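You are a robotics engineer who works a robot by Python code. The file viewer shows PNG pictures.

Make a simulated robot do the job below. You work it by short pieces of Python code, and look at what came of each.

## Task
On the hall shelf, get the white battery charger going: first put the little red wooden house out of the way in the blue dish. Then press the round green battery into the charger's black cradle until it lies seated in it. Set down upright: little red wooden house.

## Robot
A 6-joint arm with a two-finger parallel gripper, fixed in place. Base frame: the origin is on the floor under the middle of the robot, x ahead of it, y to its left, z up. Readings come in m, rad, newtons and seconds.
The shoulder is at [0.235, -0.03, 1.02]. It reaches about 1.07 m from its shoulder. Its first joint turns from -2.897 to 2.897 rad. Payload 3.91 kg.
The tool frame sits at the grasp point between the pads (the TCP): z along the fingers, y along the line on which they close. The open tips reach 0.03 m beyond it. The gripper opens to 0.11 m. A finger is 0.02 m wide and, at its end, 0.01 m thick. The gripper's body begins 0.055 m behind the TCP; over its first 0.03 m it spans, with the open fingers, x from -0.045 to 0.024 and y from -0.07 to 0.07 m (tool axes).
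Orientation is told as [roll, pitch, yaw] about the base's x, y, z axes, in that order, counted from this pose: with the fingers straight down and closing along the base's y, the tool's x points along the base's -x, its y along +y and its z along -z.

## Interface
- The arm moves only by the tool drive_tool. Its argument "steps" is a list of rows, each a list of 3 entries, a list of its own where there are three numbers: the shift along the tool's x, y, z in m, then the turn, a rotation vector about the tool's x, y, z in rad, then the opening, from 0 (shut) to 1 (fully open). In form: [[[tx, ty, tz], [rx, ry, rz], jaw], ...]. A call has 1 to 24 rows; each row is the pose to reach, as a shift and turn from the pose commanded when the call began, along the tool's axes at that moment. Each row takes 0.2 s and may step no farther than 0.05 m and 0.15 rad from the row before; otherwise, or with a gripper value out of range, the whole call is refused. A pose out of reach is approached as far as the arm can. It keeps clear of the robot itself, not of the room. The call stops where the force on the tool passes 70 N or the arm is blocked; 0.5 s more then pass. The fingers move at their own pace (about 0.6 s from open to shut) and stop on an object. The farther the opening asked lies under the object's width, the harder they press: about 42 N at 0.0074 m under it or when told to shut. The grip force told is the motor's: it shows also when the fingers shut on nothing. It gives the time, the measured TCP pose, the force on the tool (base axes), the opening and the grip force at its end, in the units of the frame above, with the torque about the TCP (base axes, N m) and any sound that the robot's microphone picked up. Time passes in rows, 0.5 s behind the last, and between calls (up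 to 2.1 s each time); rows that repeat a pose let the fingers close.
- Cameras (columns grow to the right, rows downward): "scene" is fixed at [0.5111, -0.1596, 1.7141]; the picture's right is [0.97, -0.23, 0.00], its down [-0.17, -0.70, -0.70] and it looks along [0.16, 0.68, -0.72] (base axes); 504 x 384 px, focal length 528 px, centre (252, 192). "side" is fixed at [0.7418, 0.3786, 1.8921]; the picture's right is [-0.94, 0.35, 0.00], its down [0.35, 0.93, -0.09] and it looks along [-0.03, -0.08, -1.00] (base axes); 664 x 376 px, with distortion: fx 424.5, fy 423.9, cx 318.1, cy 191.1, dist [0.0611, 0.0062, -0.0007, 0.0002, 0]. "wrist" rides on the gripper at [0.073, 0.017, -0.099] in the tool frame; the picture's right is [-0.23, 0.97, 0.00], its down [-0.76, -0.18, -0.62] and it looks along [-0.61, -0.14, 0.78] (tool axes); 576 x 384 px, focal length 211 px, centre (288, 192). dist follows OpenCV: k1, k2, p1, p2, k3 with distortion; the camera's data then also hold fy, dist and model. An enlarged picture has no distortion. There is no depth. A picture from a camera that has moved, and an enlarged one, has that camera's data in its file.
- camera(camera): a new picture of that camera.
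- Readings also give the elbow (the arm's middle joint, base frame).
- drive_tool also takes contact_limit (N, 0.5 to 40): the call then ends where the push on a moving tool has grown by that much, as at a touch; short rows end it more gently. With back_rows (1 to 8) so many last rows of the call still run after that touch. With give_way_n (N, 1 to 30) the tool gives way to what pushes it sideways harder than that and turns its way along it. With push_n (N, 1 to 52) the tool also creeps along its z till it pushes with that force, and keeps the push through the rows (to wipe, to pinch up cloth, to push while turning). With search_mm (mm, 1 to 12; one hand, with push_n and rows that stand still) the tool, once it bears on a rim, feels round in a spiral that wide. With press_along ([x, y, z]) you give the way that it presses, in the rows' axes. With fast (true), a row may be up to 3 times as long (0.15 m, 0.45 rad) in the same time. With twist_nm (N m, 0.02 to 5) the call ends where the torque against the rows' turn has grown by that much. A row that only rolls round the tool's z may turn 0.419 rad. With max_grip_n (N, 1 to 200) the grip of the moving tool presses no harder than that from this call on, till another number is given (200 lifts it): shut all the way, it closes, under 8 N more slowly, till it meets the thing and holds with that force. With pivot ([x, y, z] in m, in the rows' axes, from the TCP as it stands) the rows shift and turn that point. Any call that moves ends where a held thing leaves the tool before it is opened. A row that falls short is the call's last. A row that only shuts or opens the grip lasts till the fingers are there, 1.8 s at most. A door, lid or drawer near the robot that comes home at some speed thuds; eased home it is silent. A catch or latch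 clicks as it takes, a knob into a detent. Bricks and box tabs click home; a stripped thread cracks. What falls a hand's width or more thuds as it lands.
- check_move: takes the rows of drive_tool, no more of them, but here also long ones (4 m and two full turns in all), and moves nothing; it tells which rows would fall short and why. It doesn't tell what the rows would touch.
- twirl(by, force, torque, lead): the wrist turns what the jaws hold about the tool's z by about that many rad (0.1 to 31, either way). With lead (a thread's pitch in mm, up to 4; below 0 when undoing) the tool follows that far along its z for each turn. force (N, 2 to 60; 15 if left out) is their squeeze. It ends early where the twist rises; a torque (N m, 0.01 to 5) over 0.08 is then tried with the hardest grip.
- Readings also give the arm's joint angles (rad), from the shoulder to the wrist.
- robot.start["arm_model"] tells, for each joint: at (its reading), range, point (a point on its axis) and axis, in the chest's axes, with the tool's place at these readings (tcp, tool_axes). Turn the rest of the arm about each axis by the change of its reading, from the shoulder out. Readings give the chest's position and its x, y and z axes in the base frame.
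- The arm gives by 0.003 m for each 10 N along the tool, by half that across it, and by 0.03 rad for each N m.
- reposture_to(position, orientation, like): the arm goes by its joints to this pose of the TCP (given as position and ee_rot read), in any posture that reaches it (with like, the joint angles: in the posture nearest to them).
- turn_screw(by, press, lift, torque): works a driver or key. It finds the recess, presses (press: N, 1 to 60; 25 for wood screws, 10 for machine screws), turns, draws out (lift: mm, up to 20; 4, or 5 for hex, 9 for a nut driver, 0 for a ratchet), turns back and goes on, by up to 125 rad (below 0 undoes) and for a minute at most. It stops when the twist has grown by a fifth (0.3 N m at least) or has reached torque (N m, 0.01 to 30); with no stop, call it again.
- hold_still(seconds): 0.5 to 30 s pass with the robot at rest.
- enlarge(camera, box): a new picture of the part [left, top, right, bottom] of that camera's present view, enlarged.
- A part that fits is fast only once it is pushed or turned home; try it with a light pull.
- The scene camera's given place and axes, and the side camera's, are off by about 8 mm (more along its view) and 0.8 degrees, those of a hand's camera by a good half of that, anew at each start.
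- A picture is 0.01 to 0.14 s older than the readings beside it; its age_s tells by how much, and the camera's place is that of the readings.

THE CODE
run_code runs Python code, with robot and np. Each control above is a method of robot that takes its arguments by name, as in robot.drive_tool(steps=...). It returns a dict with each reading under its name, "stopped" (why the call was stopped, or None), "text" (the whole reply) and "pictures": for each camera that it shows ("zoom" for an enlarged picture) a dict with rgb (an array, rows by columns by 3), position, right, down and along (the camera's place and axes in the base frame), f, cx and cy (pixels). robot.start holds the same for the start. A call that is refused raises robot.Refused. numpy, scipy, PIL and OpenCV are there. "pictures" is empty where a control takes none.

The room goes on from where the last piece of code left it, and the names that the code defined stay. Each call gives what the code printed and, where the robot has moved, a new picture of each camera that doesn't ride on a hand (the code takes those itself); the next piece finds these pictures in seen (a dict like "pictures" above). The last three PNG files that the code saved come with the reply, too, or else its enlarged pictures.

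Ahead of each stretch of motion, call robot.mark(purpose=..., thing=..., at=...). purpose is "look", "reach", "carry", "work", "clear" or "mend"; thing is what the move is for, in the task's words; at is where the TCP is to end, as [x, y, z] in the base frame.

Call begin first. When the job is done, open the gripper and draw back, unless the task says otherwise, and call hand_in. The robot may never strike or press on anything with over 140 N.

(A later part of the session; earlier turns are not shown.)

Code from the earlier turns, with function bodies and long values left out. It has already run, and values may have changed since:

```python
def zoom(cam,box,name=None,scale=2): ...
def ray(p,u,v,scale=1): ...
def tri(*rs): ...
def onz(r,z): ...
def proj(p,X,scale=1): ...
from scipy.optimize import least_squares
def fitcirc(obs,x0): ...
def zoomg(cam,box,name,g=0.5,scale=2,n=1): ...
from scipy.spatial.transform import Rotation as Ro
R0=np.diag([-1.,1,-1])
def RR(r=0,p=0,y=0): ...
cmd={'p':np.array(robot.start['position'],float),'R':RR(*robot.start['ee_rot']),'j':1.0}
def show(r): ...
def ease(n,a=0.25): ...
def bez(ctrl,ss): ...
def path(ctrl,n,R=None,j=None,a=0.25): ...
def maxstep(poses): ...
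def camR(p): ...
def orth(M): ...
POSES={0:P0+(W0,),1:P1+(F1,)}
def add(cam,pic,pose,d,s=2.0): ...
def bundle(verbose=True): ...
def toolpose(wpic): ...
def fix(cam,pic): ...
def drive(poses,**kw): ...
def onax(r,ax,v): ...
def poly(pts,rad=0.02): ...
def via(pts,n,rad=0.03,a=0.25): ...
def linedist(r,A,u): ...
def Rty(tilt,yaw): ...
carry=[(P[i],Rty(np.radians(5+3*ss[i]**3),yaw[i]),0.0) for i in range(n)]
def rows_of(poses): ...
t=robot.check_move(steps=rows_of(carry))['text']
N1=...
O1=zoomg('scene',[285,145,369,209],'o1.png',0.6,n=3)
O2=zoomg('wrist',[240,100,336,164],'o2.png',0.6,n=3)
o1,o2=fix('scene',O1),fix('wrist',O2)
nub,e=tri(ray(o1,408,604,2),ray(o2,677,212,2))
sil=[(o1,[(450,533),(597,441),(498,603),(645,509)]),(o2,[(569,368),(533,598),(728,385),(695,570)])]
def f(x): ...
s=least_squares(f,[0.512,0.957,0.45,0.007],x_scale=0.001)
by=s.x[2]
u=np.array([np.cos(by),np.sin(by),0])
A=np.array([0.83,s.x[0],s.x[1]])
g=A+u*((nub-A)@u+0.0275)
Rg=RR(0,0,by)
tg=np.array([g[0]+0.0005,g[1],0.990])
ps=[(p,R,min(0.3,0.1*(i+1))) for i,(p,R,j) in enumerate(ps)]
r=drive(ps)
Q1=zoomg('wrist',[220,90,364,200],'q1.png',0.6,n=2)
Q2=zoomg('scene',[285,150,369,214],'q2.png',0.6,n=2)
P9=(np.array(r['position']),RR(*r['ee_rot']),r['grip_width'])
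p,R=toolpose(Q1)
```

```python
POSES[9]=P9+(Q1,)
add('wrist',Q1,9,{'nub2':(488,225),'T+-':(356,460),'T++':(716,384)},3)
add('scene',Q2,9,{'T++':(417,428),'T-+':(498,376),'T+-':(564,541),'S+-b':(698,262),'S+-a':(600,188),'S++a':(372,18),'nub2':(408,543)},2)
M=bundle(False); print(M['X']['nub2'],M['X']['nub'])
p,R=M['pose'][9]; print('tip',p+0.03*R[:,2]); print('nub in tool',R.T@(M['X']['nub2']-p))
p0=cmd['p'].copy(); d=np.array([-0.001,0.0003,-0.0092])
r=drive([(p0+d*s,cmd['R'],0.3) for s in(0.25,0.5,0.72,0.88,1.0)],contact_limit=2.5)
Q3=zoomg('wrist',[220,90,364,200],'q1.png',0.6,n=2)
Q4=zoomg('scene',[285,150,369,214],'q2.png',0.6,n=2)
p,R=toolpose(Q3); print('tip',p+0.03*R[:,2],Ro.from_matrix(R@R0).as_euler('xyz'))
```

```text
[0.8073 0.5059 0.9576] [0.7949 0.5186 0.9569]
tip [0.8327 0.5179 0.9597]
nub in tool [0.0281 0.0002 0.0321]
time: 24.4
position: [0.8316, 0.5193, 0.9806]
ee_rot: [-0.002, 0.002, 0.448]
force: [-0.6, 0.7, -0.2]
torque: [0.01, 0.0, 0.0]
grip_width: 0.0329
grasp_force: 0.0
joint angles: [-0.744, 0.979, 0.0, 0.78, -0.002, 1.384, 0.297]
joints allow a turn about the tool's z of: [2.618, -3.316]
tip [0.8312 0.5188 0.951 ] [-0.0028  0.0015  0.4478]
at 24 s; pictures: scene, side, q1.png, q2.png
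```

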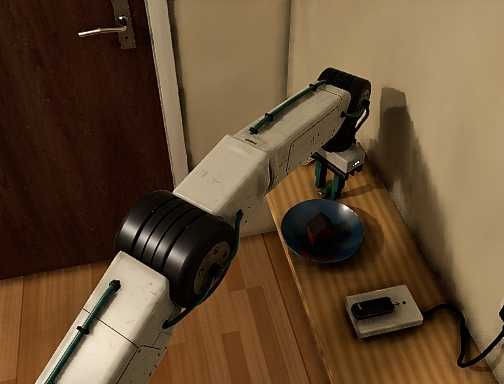

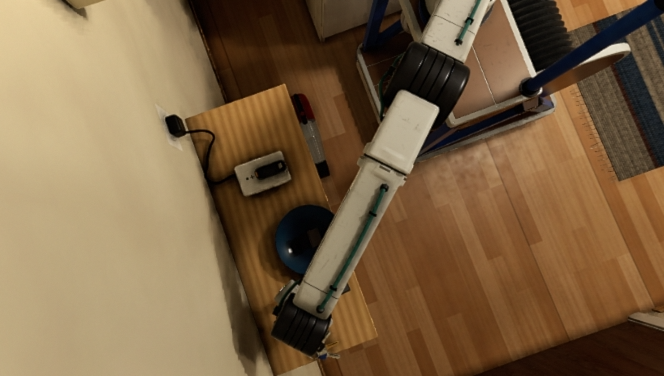

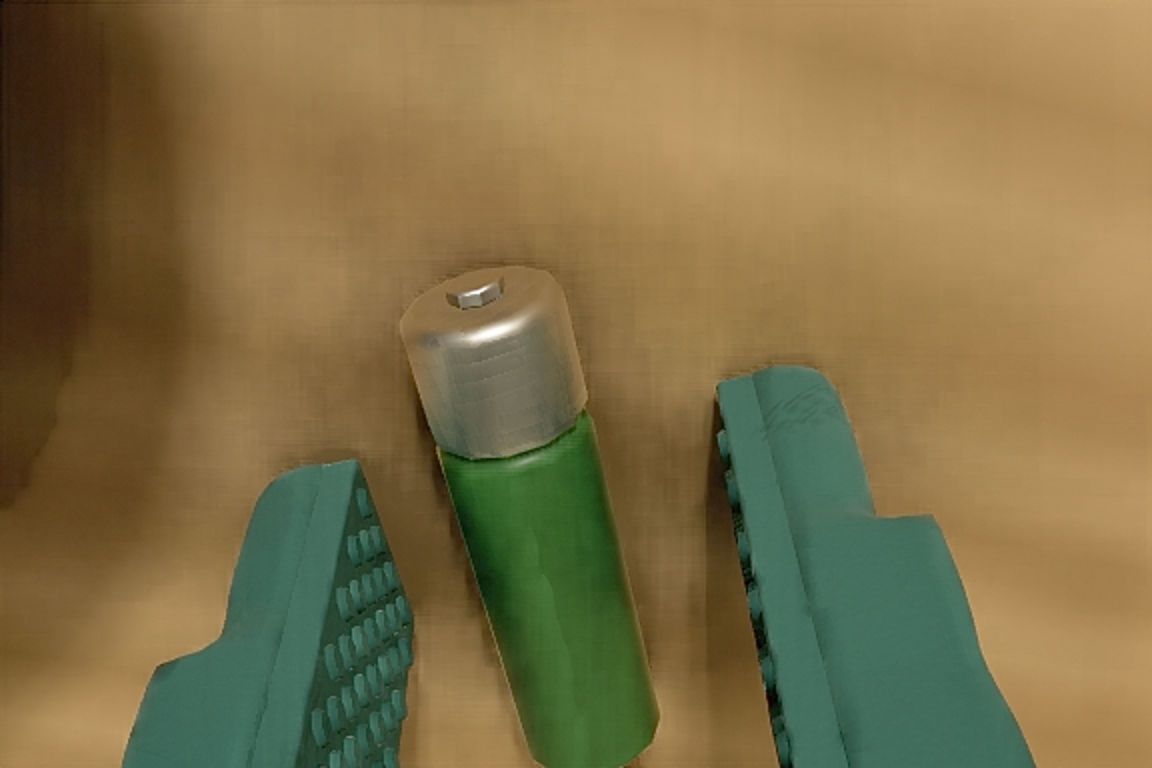

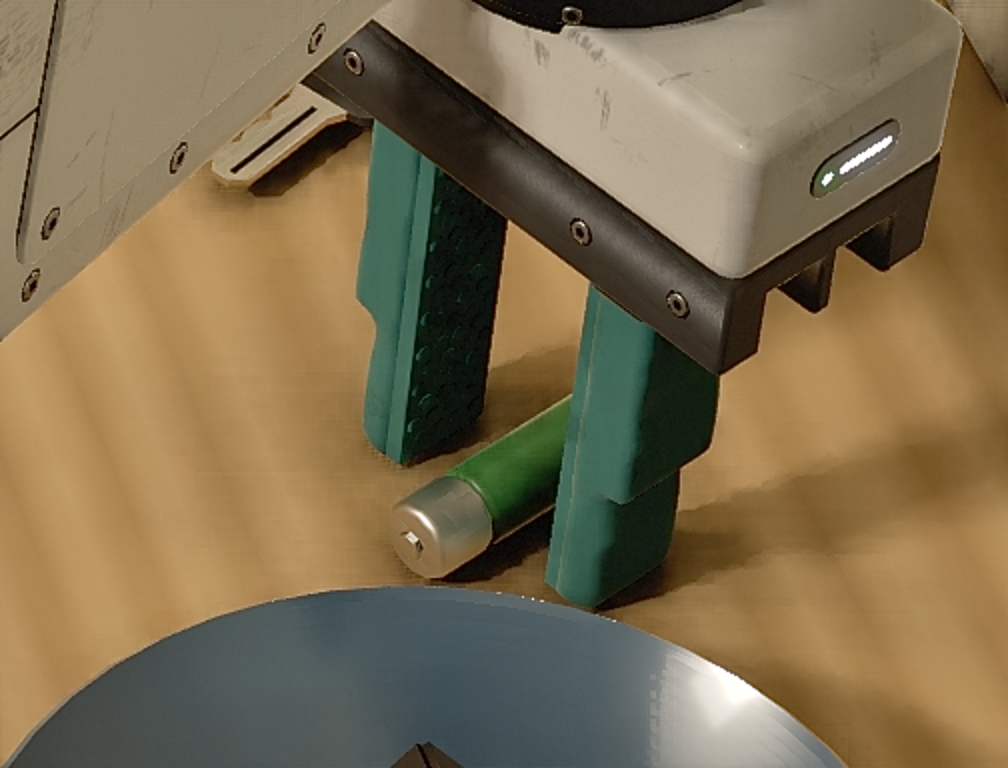

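```python
r=drive([(cmd['p'],cmd['R'],0.0)],max_grip_n=20)
U1=zoomg('wrist',[220,100,364,210],'u1.png',0.6,n=2)
robot.mark(purpose='carry',thing='round green battery',at=[0.811,0.229,1.016])
p0=cmd['p'].copy()
r=drive([(p0+[0,0,z],cmd['R'],0.0) for z in(0.003,0.010,0.018,0.022)])
U2=zoomg('wrist',[220,100,364,210],'u2.png',0.6,n=2)
U3=zoomg('scene',[290,145,374,209],'u3.png',0.6,n=2)
P10=(np.array(r['position']),RR(*r['ee_rot']),r['grip_width'])
```

```text
time: 26.9
position: [0.8306, 0.5171, 0.9808]
ee_rot: [0.0, 0.002, 0.448]
force: [-0.4, -0.3, 0.7]
mean force: [-0.18, -0.14, 0.41]
torque: [0.0, 0.02, 0.01]
grip_width: 0.0133
grasp_force: 18.1
joint angles: [-0.744, 0.977, 0.0, 0.782, 0.0, 1.382, 0.293]
joints allow a turn about the tool's z of: [2.618, -3.316]
time: 28.1
position: [0.831, 0.5177, 1.0023]
ee_rot: [0.0, 0.002, 0.448]
force: [-0.6, 0.2, -0.1]
torque: [-0.02, 0.01, -0.02]
grip_width: 0.0133
grasp_force: 17.4
joint angles: [-0.744, 0.974, 0.0, 0.74, 0.0, 1.429, 0.295]
joints allow a turn about the tool's z of: [2.618, -3.316]
at 28 s; pictures: scene, side, u1.png, u2.png, u3.png
```

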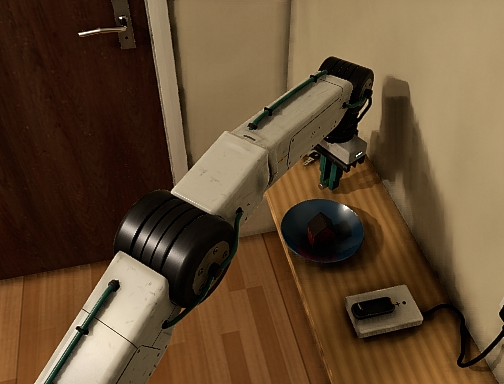

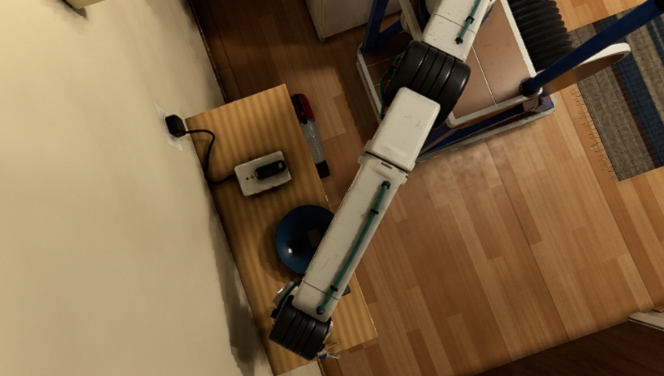

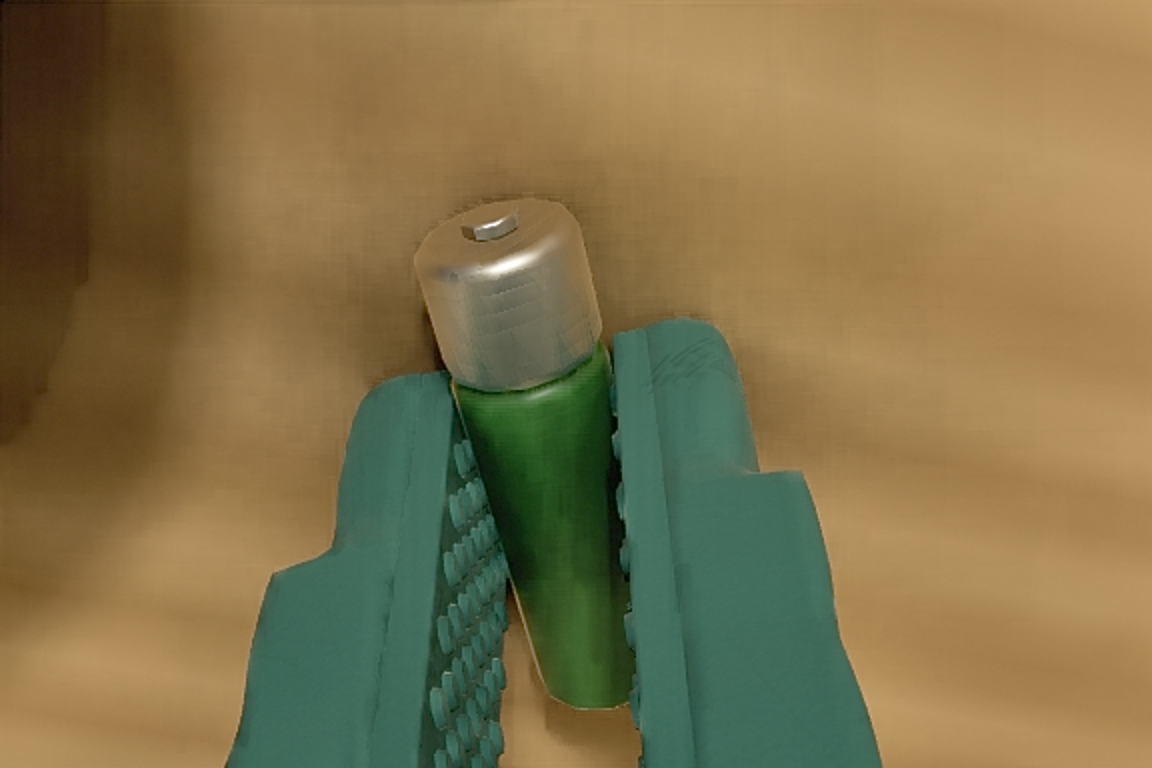

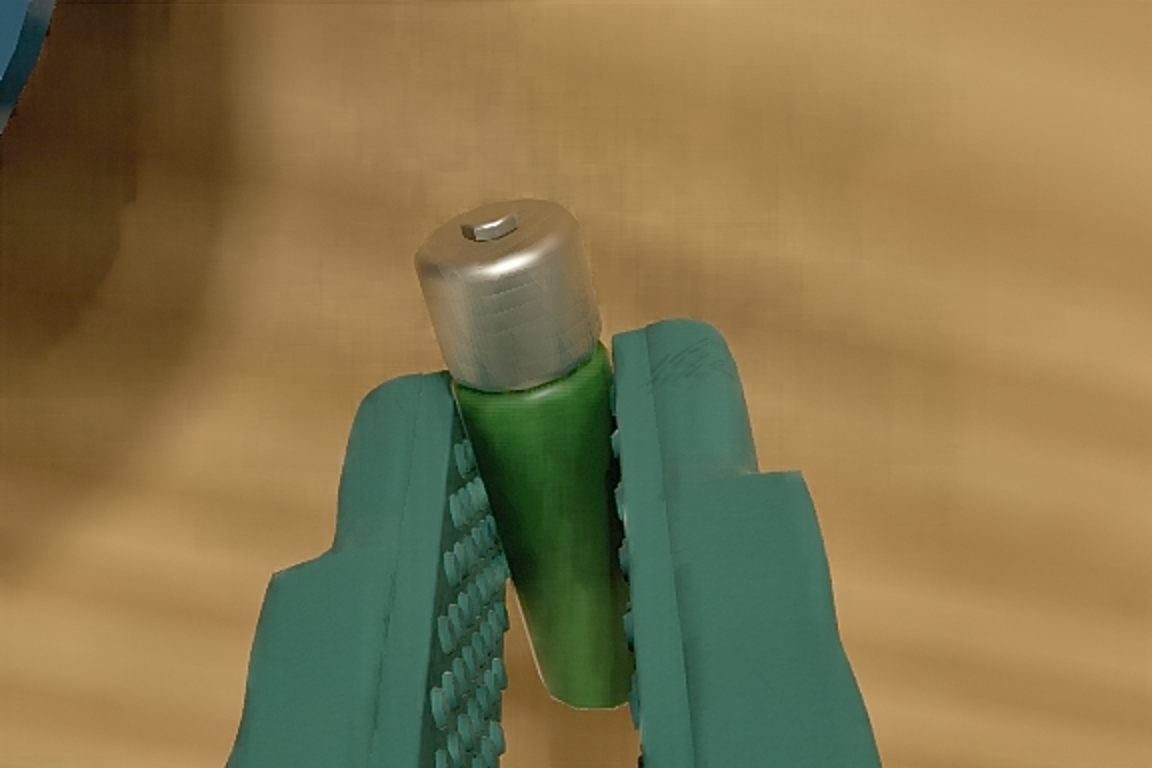

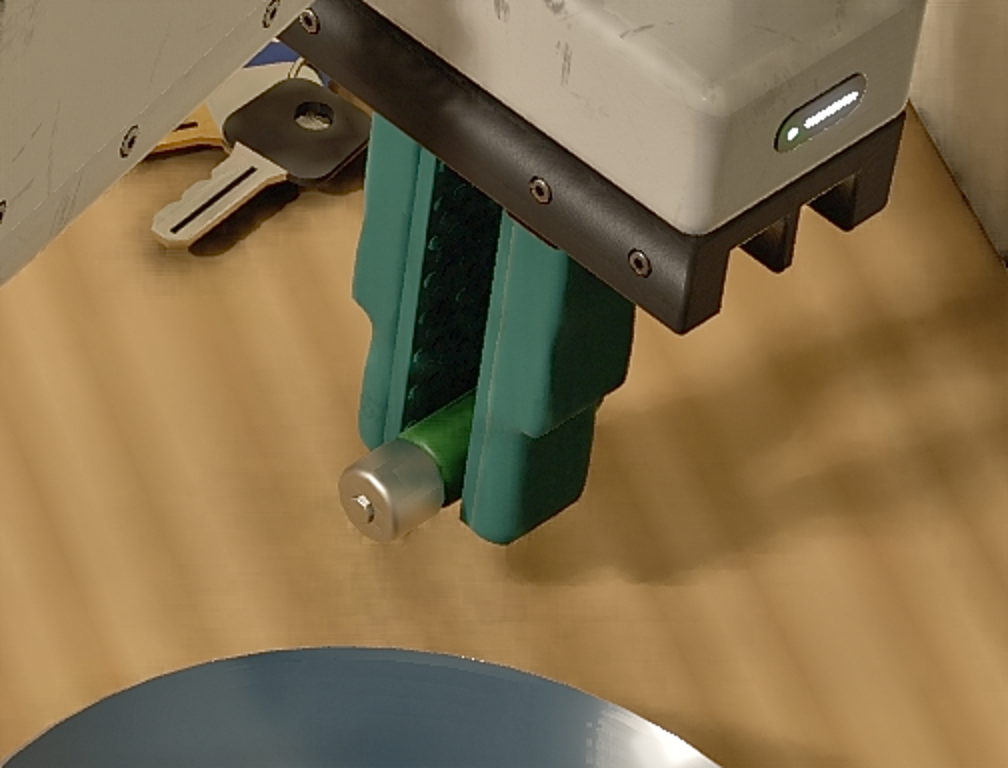

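```python
POSES[10]=P10+(U2,)
add('wrist',U2,10,{'nub3':(487,218),'T++':(612,334)},3)
add('scene',U3,10,{'T+-':(460,518),'S+-b':(639,263),'S+-a':(540,190),'S++a':(309,20),'nub3':(360,509)},2)
M=bundle(False); p,R=M['pose'][10]; nub_t=R.T@(M['X']['nub3']-p); print('nub in tool',nub_t)
print({k:M['X'][k] for k in('ci-','ci+','rb-','rb+','st-','st+')})
TH=np.radians(10.5); Rq=Rty(TH,np.pi)
hover=np.array([0.832,0.229,0.999])-Rq@nub_t; print(hover)
n=22
P,ss=via([[0.828,0.518,1.08],[0.81,0.375,1.09],[hover[0],0.229,1.08],hover],n,0.05,a=0.2)
w=np.ones(n); w[0]=0.25; w[1]=0.7; w[-2]=0.7; w[-1]=0.25
yaw=by+(np.pi-by)*np.cumsum(w)/w.sum()
carry=[(P[i],Rty(TH*ss[i]**2,yaw[i]),0.0) for i in range(n)]
print(maxstep(carry))
mx=[max((p+R@np.array(c))[0] for c in [(0.1,0.014,-0.12),(0.091,0.034,-0.12),(0.024,0.07,-0.1),(0.024,-0.07,-0.1),(-0.024,0.07,-0.1),(-0.024,-0.07,-0.1)]) for p,R,_ in carry]
print(np.c_[P,mx])
t=robot.check_move(steps=rows_of(carry))['text']; print(t)
if t.startswith('every row') and max(mx)<0.935:
    r=drive(carry)
    P11=(np.array(r['position']),RR(*r['ee_rot']),r['grip_width'])
    V1=zoomg('wrist',[220,100,364,210],'v1.png',0.55,n=3)
    V2=zoomg('scene',[340,270,424,334],'v2.png',0.5,n=3)
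    V3=zoomg('scene',[340,140,504,340],'v3.png',0.6,n=1)
```

```text
nub in tool [ 0.0262 -0.      0.0229]
{'ci-': array([0.835 , 0.2243, 0.9848]), 'ci+': array([0.8351, 0.2344, 0.9848]), 'rb-': array([0.7858, 0.2246, 0.9839]), 'rb+': array([0.7857, 0.2341, 0.9834]), 'st-': array([0.7792, 0.2244, 0.9924]), 'st+': array([0.7791, 0.2343, 0.9922])}
[0.8104 0.229  1.0263]
(np.float64(0.021847484315625647), 0.13661571714396464)
[[0.8306 0.5181 1.0059 0.8842]
 [0.8303 0.5181 1.0135 0.8885]
 [0.8298 0.5181 1.0275 0.8937]
 [0.8291 0.5178 1.0471 0.8976]
 [0.8274 0.5099 1.0669 0.8995]
 [0.8248 0.4921 1.0789 0.8992]
 [0.8221 0.4709 1.0833 0.8975]
 [0.8193 0.4493 1.0848 0.8946]
 [0.8166 0.4276 1.0863 0.8905]
 [0.8141 0.406  1.0876 0.8895]
 [0.8122 0.3842 1.0882 0.8903]
 [0.8109 0.3624 1.0882 0.8904]
 [0.8103 0.3406 1.0875 0.8899]
 [0.8102 0.3188 1.0861 0.8888]
 [0.8102 0.297  1.0847 0.8866]
 [0.8103 0.2752 1.0831 0.8928]
 [0.8104 0.2537 1.0793 0.9038]
 [0.8104 0.2349 1.0689 0.9135]
 [0.8104 0.229  1.0508 0.9214]
 [0.8104 0.229  1.0369 0.9271]
 [0.8104 0.229  1.0293 0.9298]
 [0.8104 0.229  1.0263 0.9306]]
every row is in reach
time: 32.9
position: [0.8108, 0.2296, 1.0261]
ee_rot: [0.002, -0.185, 3.138]
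force: [-0.3, 0.2, 0.0]
torque: [0.01, -0.03, 0.03]
grip_width: 0.0133
grasp_force: 17.7
joint angles: [-0.4, 0.541, 0.0, 1.454, 0.073, 1.316, -2.763]
joints allow a turn about the tool's z of: [5.76, -0.175]
at 33 s; pictures: scene, side, v1.png, v2.png, v3.png
```

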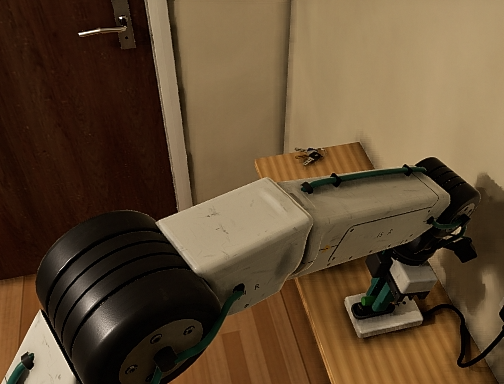

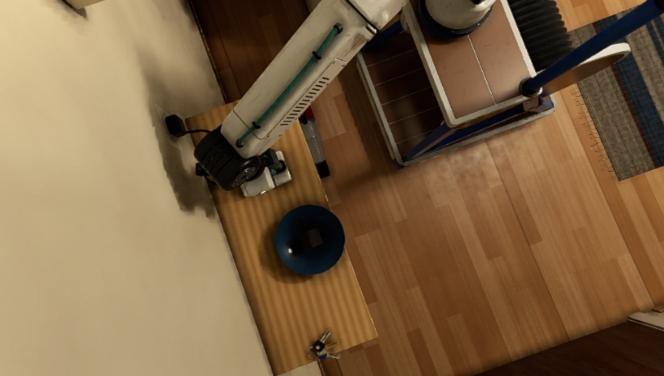

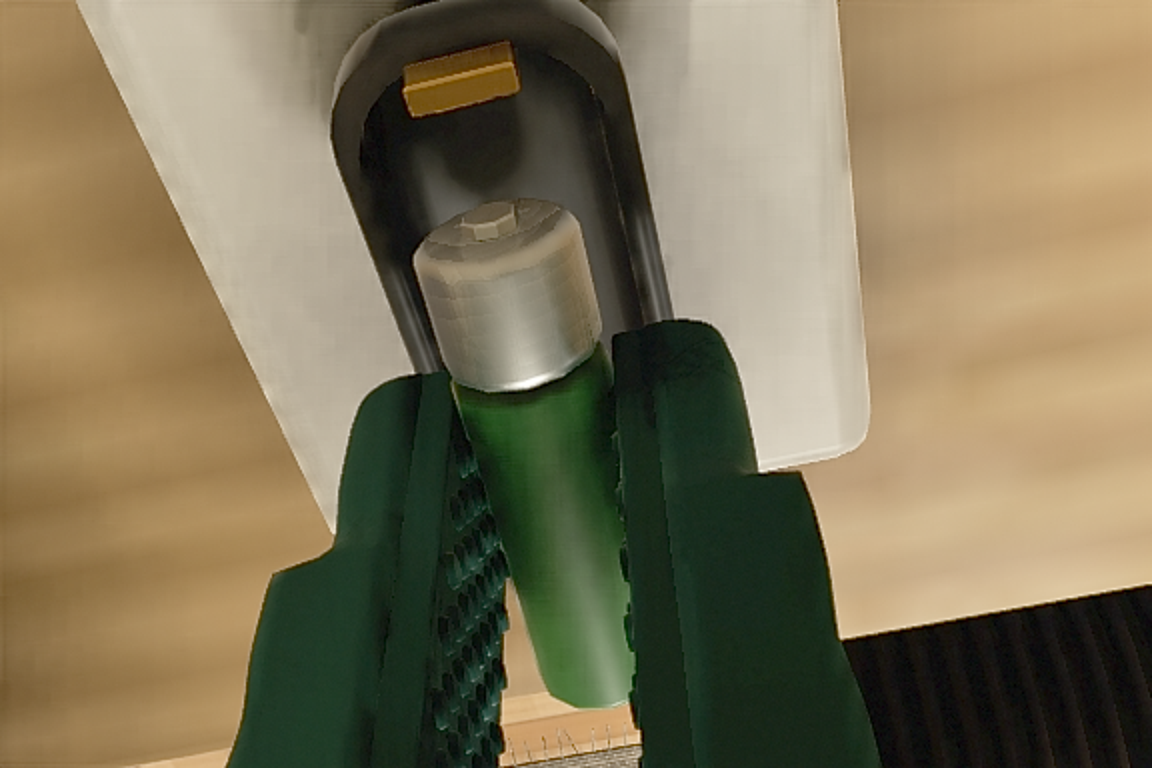

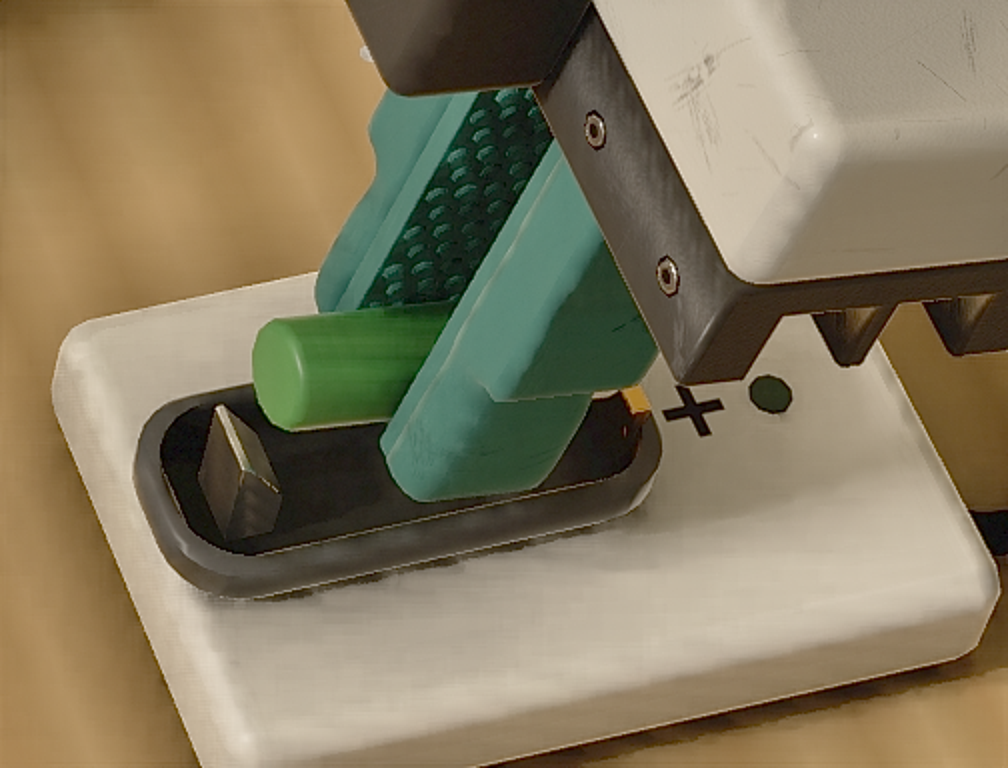

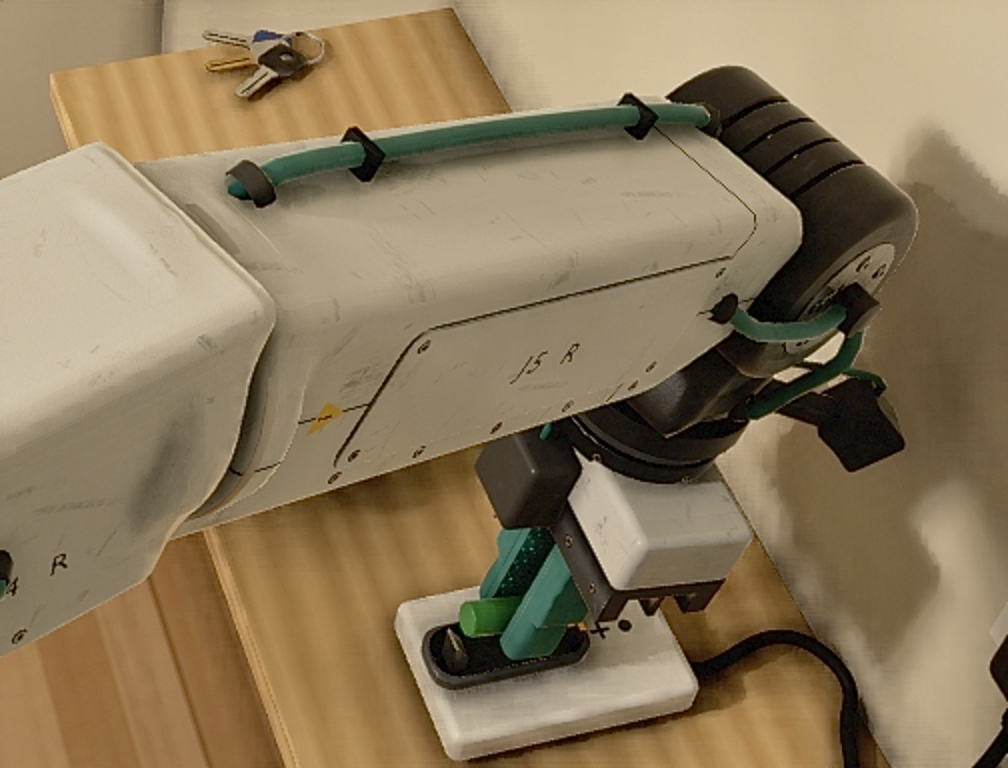

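```python
POSES[11]=P11+(V1,)
add('wrist',V1,11,{'co+':(402,90),'co-':(514,62),'ci+':(412,117),'ci-':(521,91),'T++':(612,334)},3)
add('scene',V2,11,{'S-+a':(595,130),'S-+b':(667,275),'T-+':(380,447),'plus':(693,409),'st+':(220,406),'st-':(247,470)},2)
M=bundle(True); p,R=M['pose'][10]; nub_t=R.T@(M['X']['nub3']-p); print('nub in tool',nub_t)
p,R=M['pose'][11]; nubw=p+R@nub_t; mn=nubw-0.0503*R[:,0]; print('nub',nubw,'minus',mn,proj(fix('scene',V2),mn,2), onax(ray(fix('scene',V2),275,373,2),1,mn[1]))
```

```text
resid scene 0 eave-- [-3.6909  1.3183]
  resid scene 3 T+- [0.281  4.8954]
  resid scene 11 T-+ [ 0.2645 -4.1286]
cost 57.69962101103838 cams [[ 0.0008 -0.0064  0.0058 -0.0039  0.0034 -0.0003]
 [ 0.0044 -0.0011  0.0052  0.0072 -0.0056  0.0032]
 [-0.0008 -0.0013  0.0041  0.0004  0.001  -0.0006]] g [ 0.0097  0.0009  0.0298  0.0237  0.0252  0.0459 -0.0645] [0.0001 0.0001 0.0007 0.0002 0.0001 0.0001 0.0007]
ci+ [0.8349 0.2347 0.9852] [0.0002 0.0002 0.0008]
ci- [0.8348 0.2247 0.9852] [0.0002 0.0002 0.0008]
co+ [0.8377 0.2347 0.9855] [0.0002 0.0002 0.0008]
co- [0.8377 0.2245 0.9855] [0.0002 0.0002 0.0008]
eave++ [0.8855 0.2722 1.0065] [0.0004 0.0003 0.001 ]
eave+- [0.8853 0.2373 1.0063] [0.0004 0.0003 0.0009]
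eave-+ [0.8407 0.2723 1.0064] [0.0003 0.0002 0.0008]
eave-- [0.8407 0.2372 1.0064] [0.0003 0.0003 0.0009]
hb [0.8434 0.2706 0.9728] [0.0003 0.0003 0.0009]
nub [0.7949 0.5188 0.9571] [0.0003 0.0003 0.0008]
nub2 [0.8073 0.506  0.9578] [0.0004 0.0004 0.001 ]
nub3 [0.8075 0.5063 0.9799] [0.0004 0.0004 0.0009]
plus [0.8484 0.2298 0.9734] [0.0003 0.0002 0.0008]
rb+ [0.7855 0.2345 0.9837] [0.0002 0.0003 0.0008]
rb- [0.7856 0.225  0.9842] [0.0002 0.0003 0.0008]
ridge+ [0.8635 0.2724 1.0315] [0.0003 0.0003 0.0008]
ridge- [0.8628 0.2373 1.0323] [0.0003 0.0003 0.0008]
st+ [0.779  0.2346 0.9926] [0.0002 0.0003 0.0008]
st- [0.779  0.2248 0.9927] [0.0002 0.0003 0.0008]
pose 0 [0.3834 0.3131 1.2642] [0.3854 0.3128 1.2646] [ 0.0004  0.0007 -0.0017]
pose 1 [0.847  0.2521 1.0999] [0.8473 0.2513 1.0989] [0.0008 0.0001 0.002 ]
pose 2 [0.8629 0.255  1.0149] [0.8625 0.2547 1.016 ] [0.     0.0038 0.002 ]
pose 3 [0.863  0.2551 1.0153] [0.8625 0.2546 1.0164] [-0.0005  0.0044  0.0022]
pose 4 [0.7759 0.3999 0.996 ] [0.7746 0.3995 0.9952] [0.0001 0.0036 0.0019]
pose 5 [0.8278 0.5186 1.0154] [0.8271 0.5181 1.016 ] [-0.0033 -0.0032  0.0017]
pose 6 [0.8323 0.5188 0.9836] [0.8321 0.5201 0.9832] [0.0051 0.0904 0.0011]
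pose 9 [0.8326 0.518  0.9898] [0.8338 0.5184 0.9883] [-0.0012 -0.0007  0.4485]
pose 10 [0.831  0.5178 1.0025] [0.831  0.5177 1.0023] [-0.0025  0.0012  0.4495]
pose 11 [0.8102 0.2289 1.0259] [0.8108 0.2296 1.0261] [ 0.0019 -0.184   3.1384]
nub in tool [0.0262 0.     0.0227]
nub [0.8318 0.2288 0.9988] minus [0.7824 0.229  1.008 ] [276.621  373.7058] [0.7821 0.229  1.0083]
at 33 s; pictures: none, as the robot has not moved
```

```python
robot.mark(purpose='carry',thing='round green battery',at=[0.8124,0.2297,1.014])
p0=cmd['p'].copy()
ps=[(p0+np.array([0.002,0.0007,0])*s+[0,0,-z],cmd['R'],0.0) for s,z in[(0.4,0.002),(0.8,0.005),(1,0.0075),(1,0.0095),(1,0.011),(1,0.012),(1,0.013),(1,0.014),(1,0.015)]]
r=drive(ps,contact_limit=2.5)
P12=(np.array(r['position']),RR(*r['ee_rot']),r['grip_width'])
X1=zoomg('wrist',[220,100,364,210],'x1.png',0.55,n=3)
X2=zoomg('scene',[340,270,424,334],'x2.png',0.5,n=3)
p,R=toolpose(X1); nubw=p+R@nub_t; print('tcp',p,'nub',nubw,'minus',nubw-0.0503*R[:,0],'corner',p+R@[0.01,0,0.03],cmd['p'])
```

```text
time: 35.3
position: [0.8123, 0.2295, 1.0119]
ee_rot: [0.002, -0.185, 3.138]
force: [0.0, -0.6, 0.9]
torque: [0.02, 0.02, -0.01]
grip_width: 0.0133
grasp_force: 17.8
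joint angles: [-0.4, 0.557, 0.0, 1.461, 0.073, 1.295, -2.765]
joints allow a turn about the tool's z of: [5.76, -0.175]
stopped in row 9: the force on the tool changed by as much as was asked; the commanded pose now lies on the row's line, as far along as the tool got
tcp [0.8118 0.2303 1.0137] nub [0.8334 0.2303 0.9866] minus [0.784  0.2304 0.9958] corner [0.8162 0.2303 0.9824] [0.8124 0.2297 1.0119]
at 35 s; pictures: scene, side, x1.png, x2.png
```

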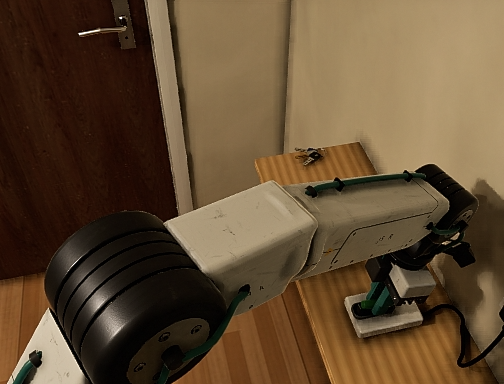

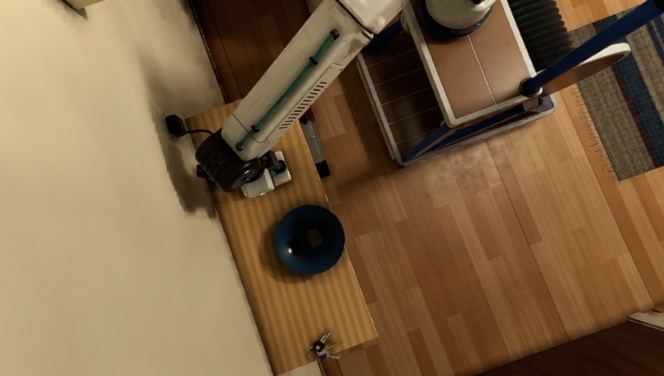

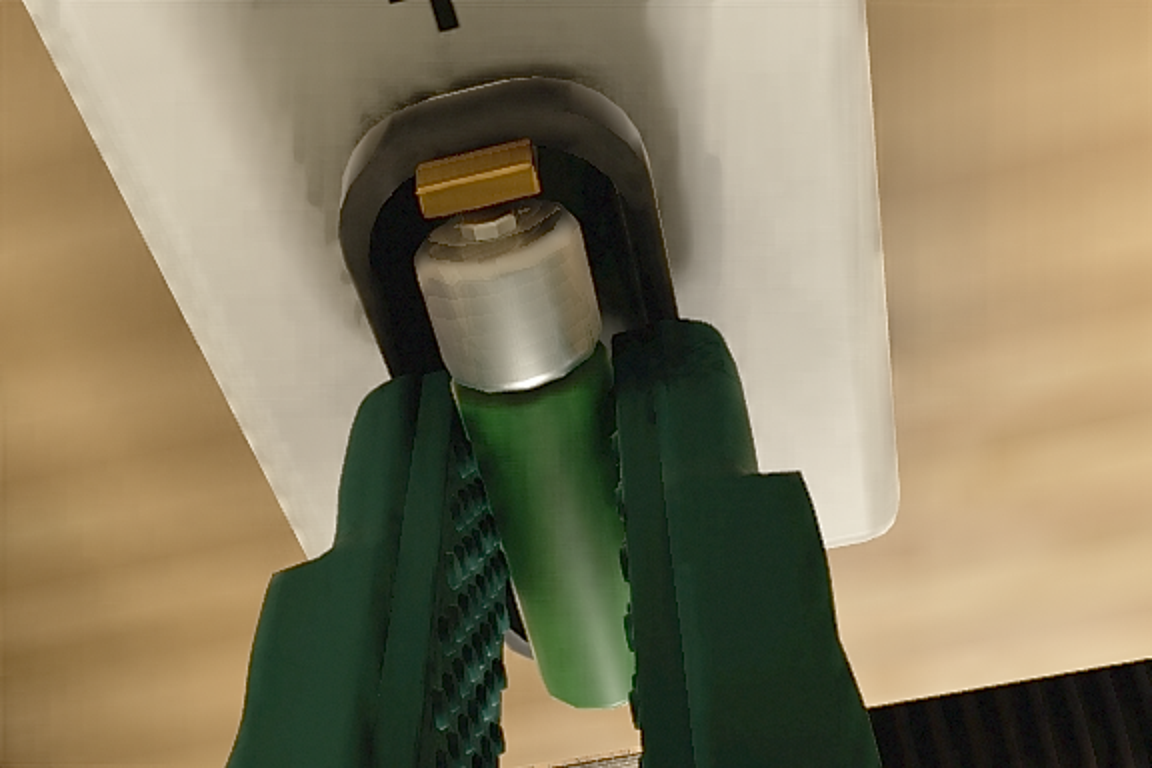

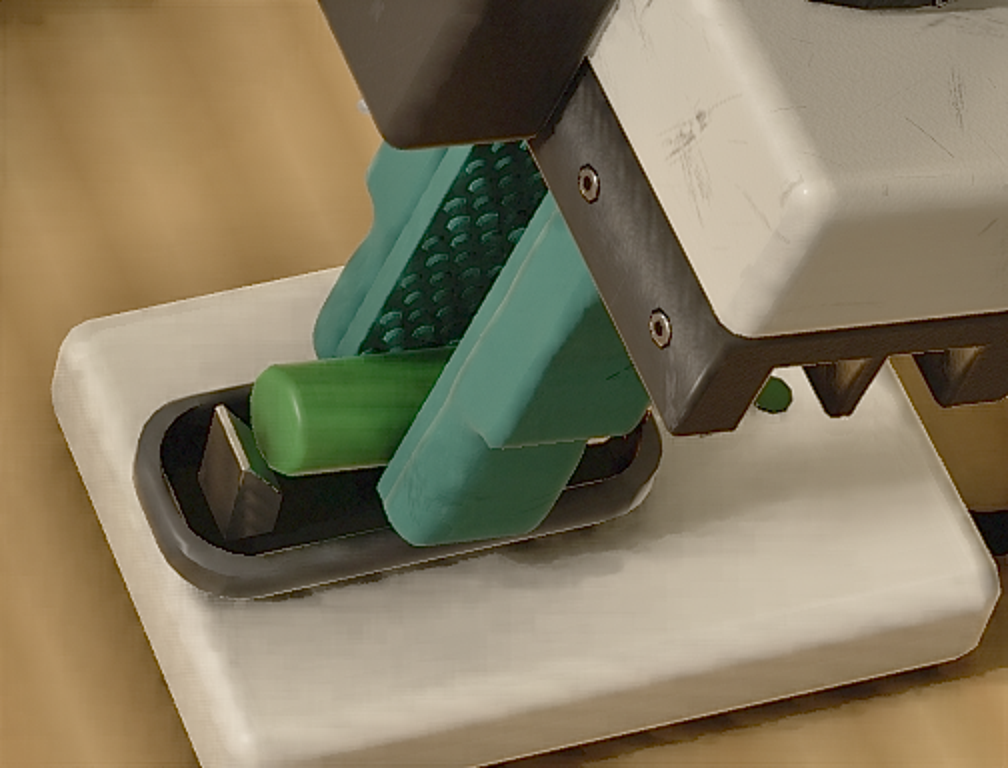

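```python
robot.mark(purpose='clear',thing='round green battery',at=[0.8124,0.2297,1.013])
r=drive([(cmd['p']+[0,0,0.0004],cmd['R'],0.14),(cmd['p']+[0,0,0.0008],cmd['R'],0.17),(cmd['p']+[0,0,0.001],cmd['R'],0.19)])
Y1=zoomg('wrist',[220,100,364,210],'y1.png',0.55,n=3)
Y2=zoomg('scene',[340,270,424,334],'y2.png',0.5,n=3)
Y3=zoomg('side',[243,150,305,188],'y3.png',0.5,n=3)
```

```text
time: 36.6
position: [0.8127, 0.2297, 1.0124]
ee_rot: [0.002, -0.185, 3.138]
force: [0.3, -0.2, 0.9]
torque: [0.0, 0.0, -0.01]
grip_width: 0.0211
grasp_force: 0.0
joint angles: [-0.4, 0.557, 0.0, 1.459, 0.073, 1.297, -2.765]
joints allow a turn about the tool's z of: [5.76, -0.175]
at 37 s; pictures: scene, side, y1.png, y2.png, y3.png
```

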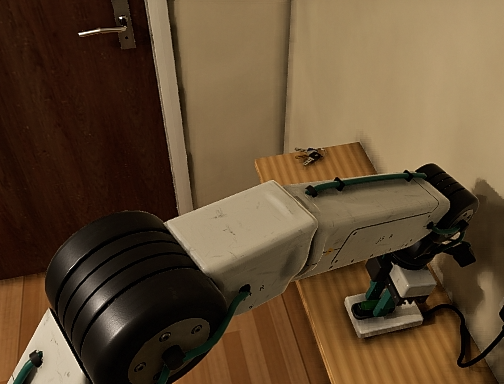

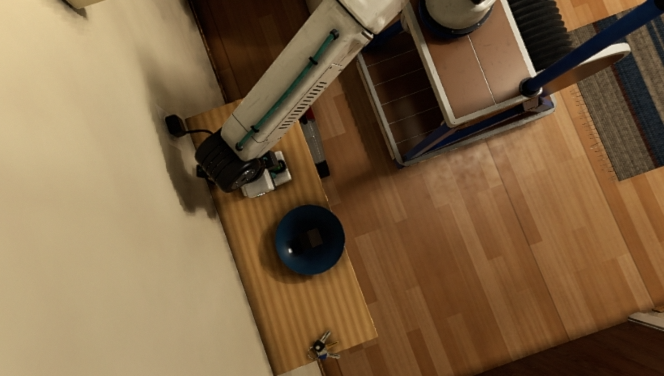

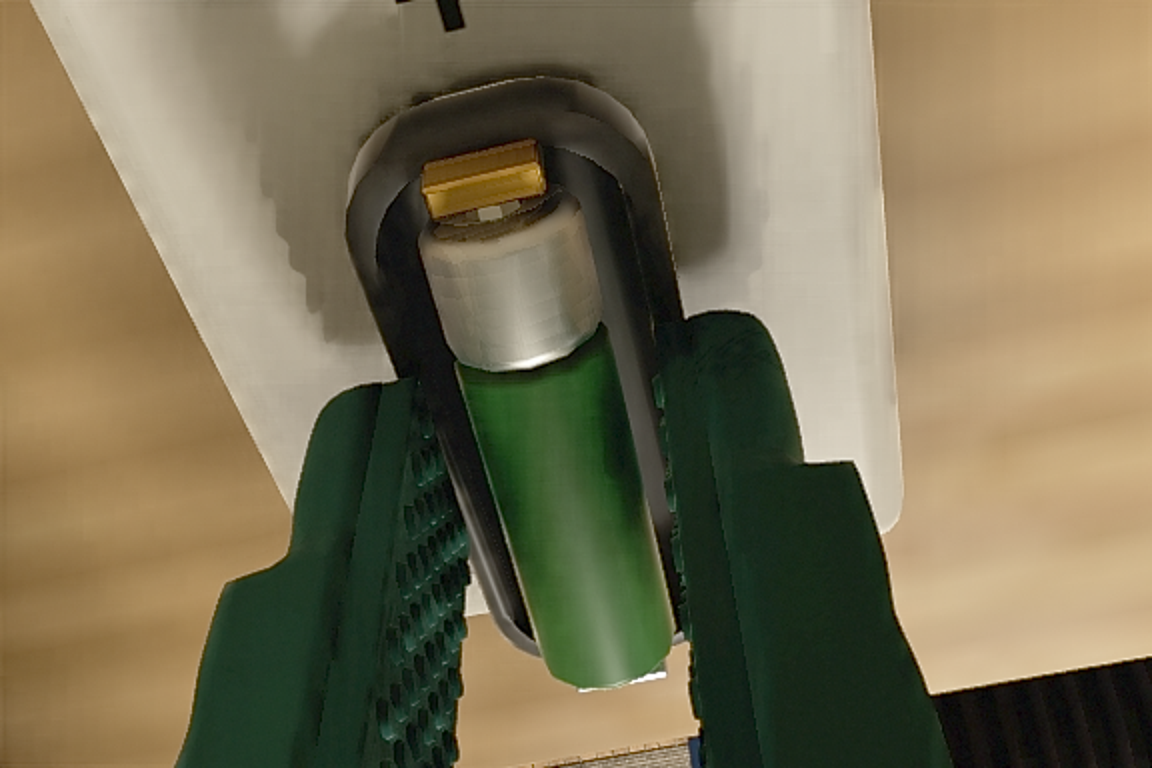

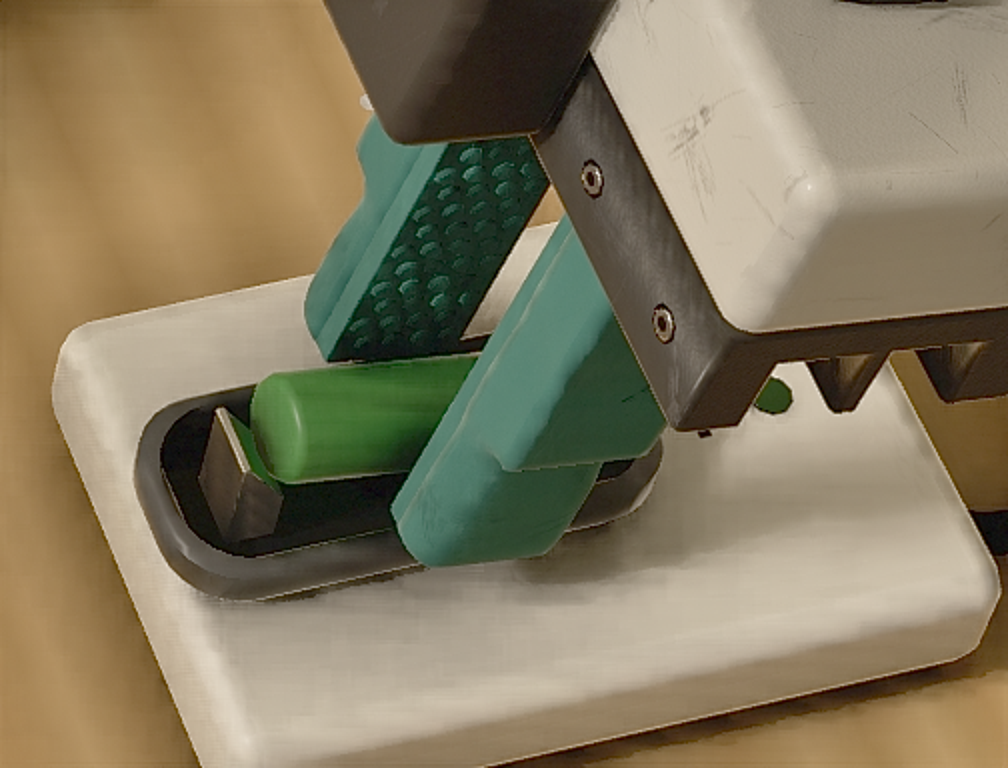

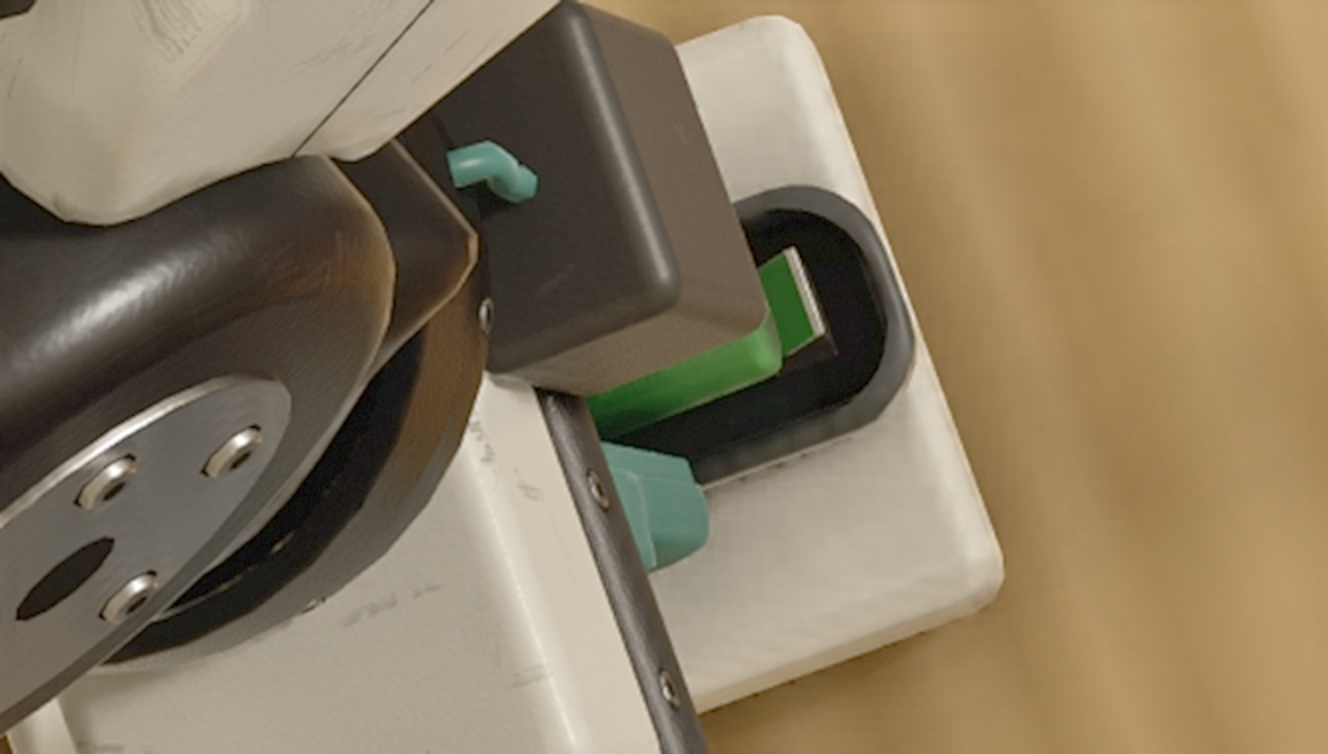

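```python
y1,y2,y3=fix('wrist',Y1),fix('scene',Y2),fix('side',Y3)
print('minus centre',onax(ray(y2,275,428,2),1,0.2297))
def f(x): return [abs(linedist(ray(y2,*uv,2),np.array([0.785,0.2297,x[0]]),np.array([np.cos(x[1]),0,-np.sin(x[1])])))-x[2] for uv in[(280,372),(470,356),(295,483),(408,472)]]
s=least_squares(f,[0.993,0.2,0.007]); print(s.x,np.degrees(s.x[1]),'plus end z',s.x[0]-0.049*np.sin(s.x[1]))
robot.mark(purpose='reach',thing='round green battery',at=[0.801,0.2295,1.035])
t0=cmd['p']+0.03*cmd['R'][:,2]; print(t0)
def tp(tip,tilt,j):
    R=Rty(np.radians(tilt),np.pi); return (np.array(tip,float)-0.03*R[:,2],R,j)
ps=[tp([0.807,0.2297,0.988],9.5,0.19),tp([0.806,0.2297,0.996],7.5,0.19),tp([0.8045,0.2296,1.003],5,0.19),tp([0.803,0.2295,1.006],2.5,0.15),tp([0.8015,0.2295,1.0065],0.8,0.0),tp([0.801,0.2295,1.005],0,0.0)]
r=drive(ps)
Z1=zoomg('wrist',[220,80,364,200],'z1.png',0.55,n=2)
Z2=zoomg('scene',[340,270,424,334],'z2.png',0.5,n=2)
```

```text
minus centre [0.7849 0.2297 0.9928]
[0.9927 0.2243 0.0072] 12.85111606962088 plus end z 0.9817897552209738
[0.807  0.2297 0.9834]
time: 38.4
position: [0.8015, 0.2302, 1.0356]
ee_rot: [-0.001, 0.001, 3.139]
force: [-0.3, -0.6, -0.5]
torque: [0.01, 0.0, 0.0]
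grip_width: 0.0007
grasp_force: 0.1
joint angles: [-0.429, 0.433, 0.0, 1.592, 0.0, 1.117, -2.709]
joints allow a turn about the tool's z of: [5.585, -0.175]
at 38 s; pictures: scene, side, z1.png, z2.png
```

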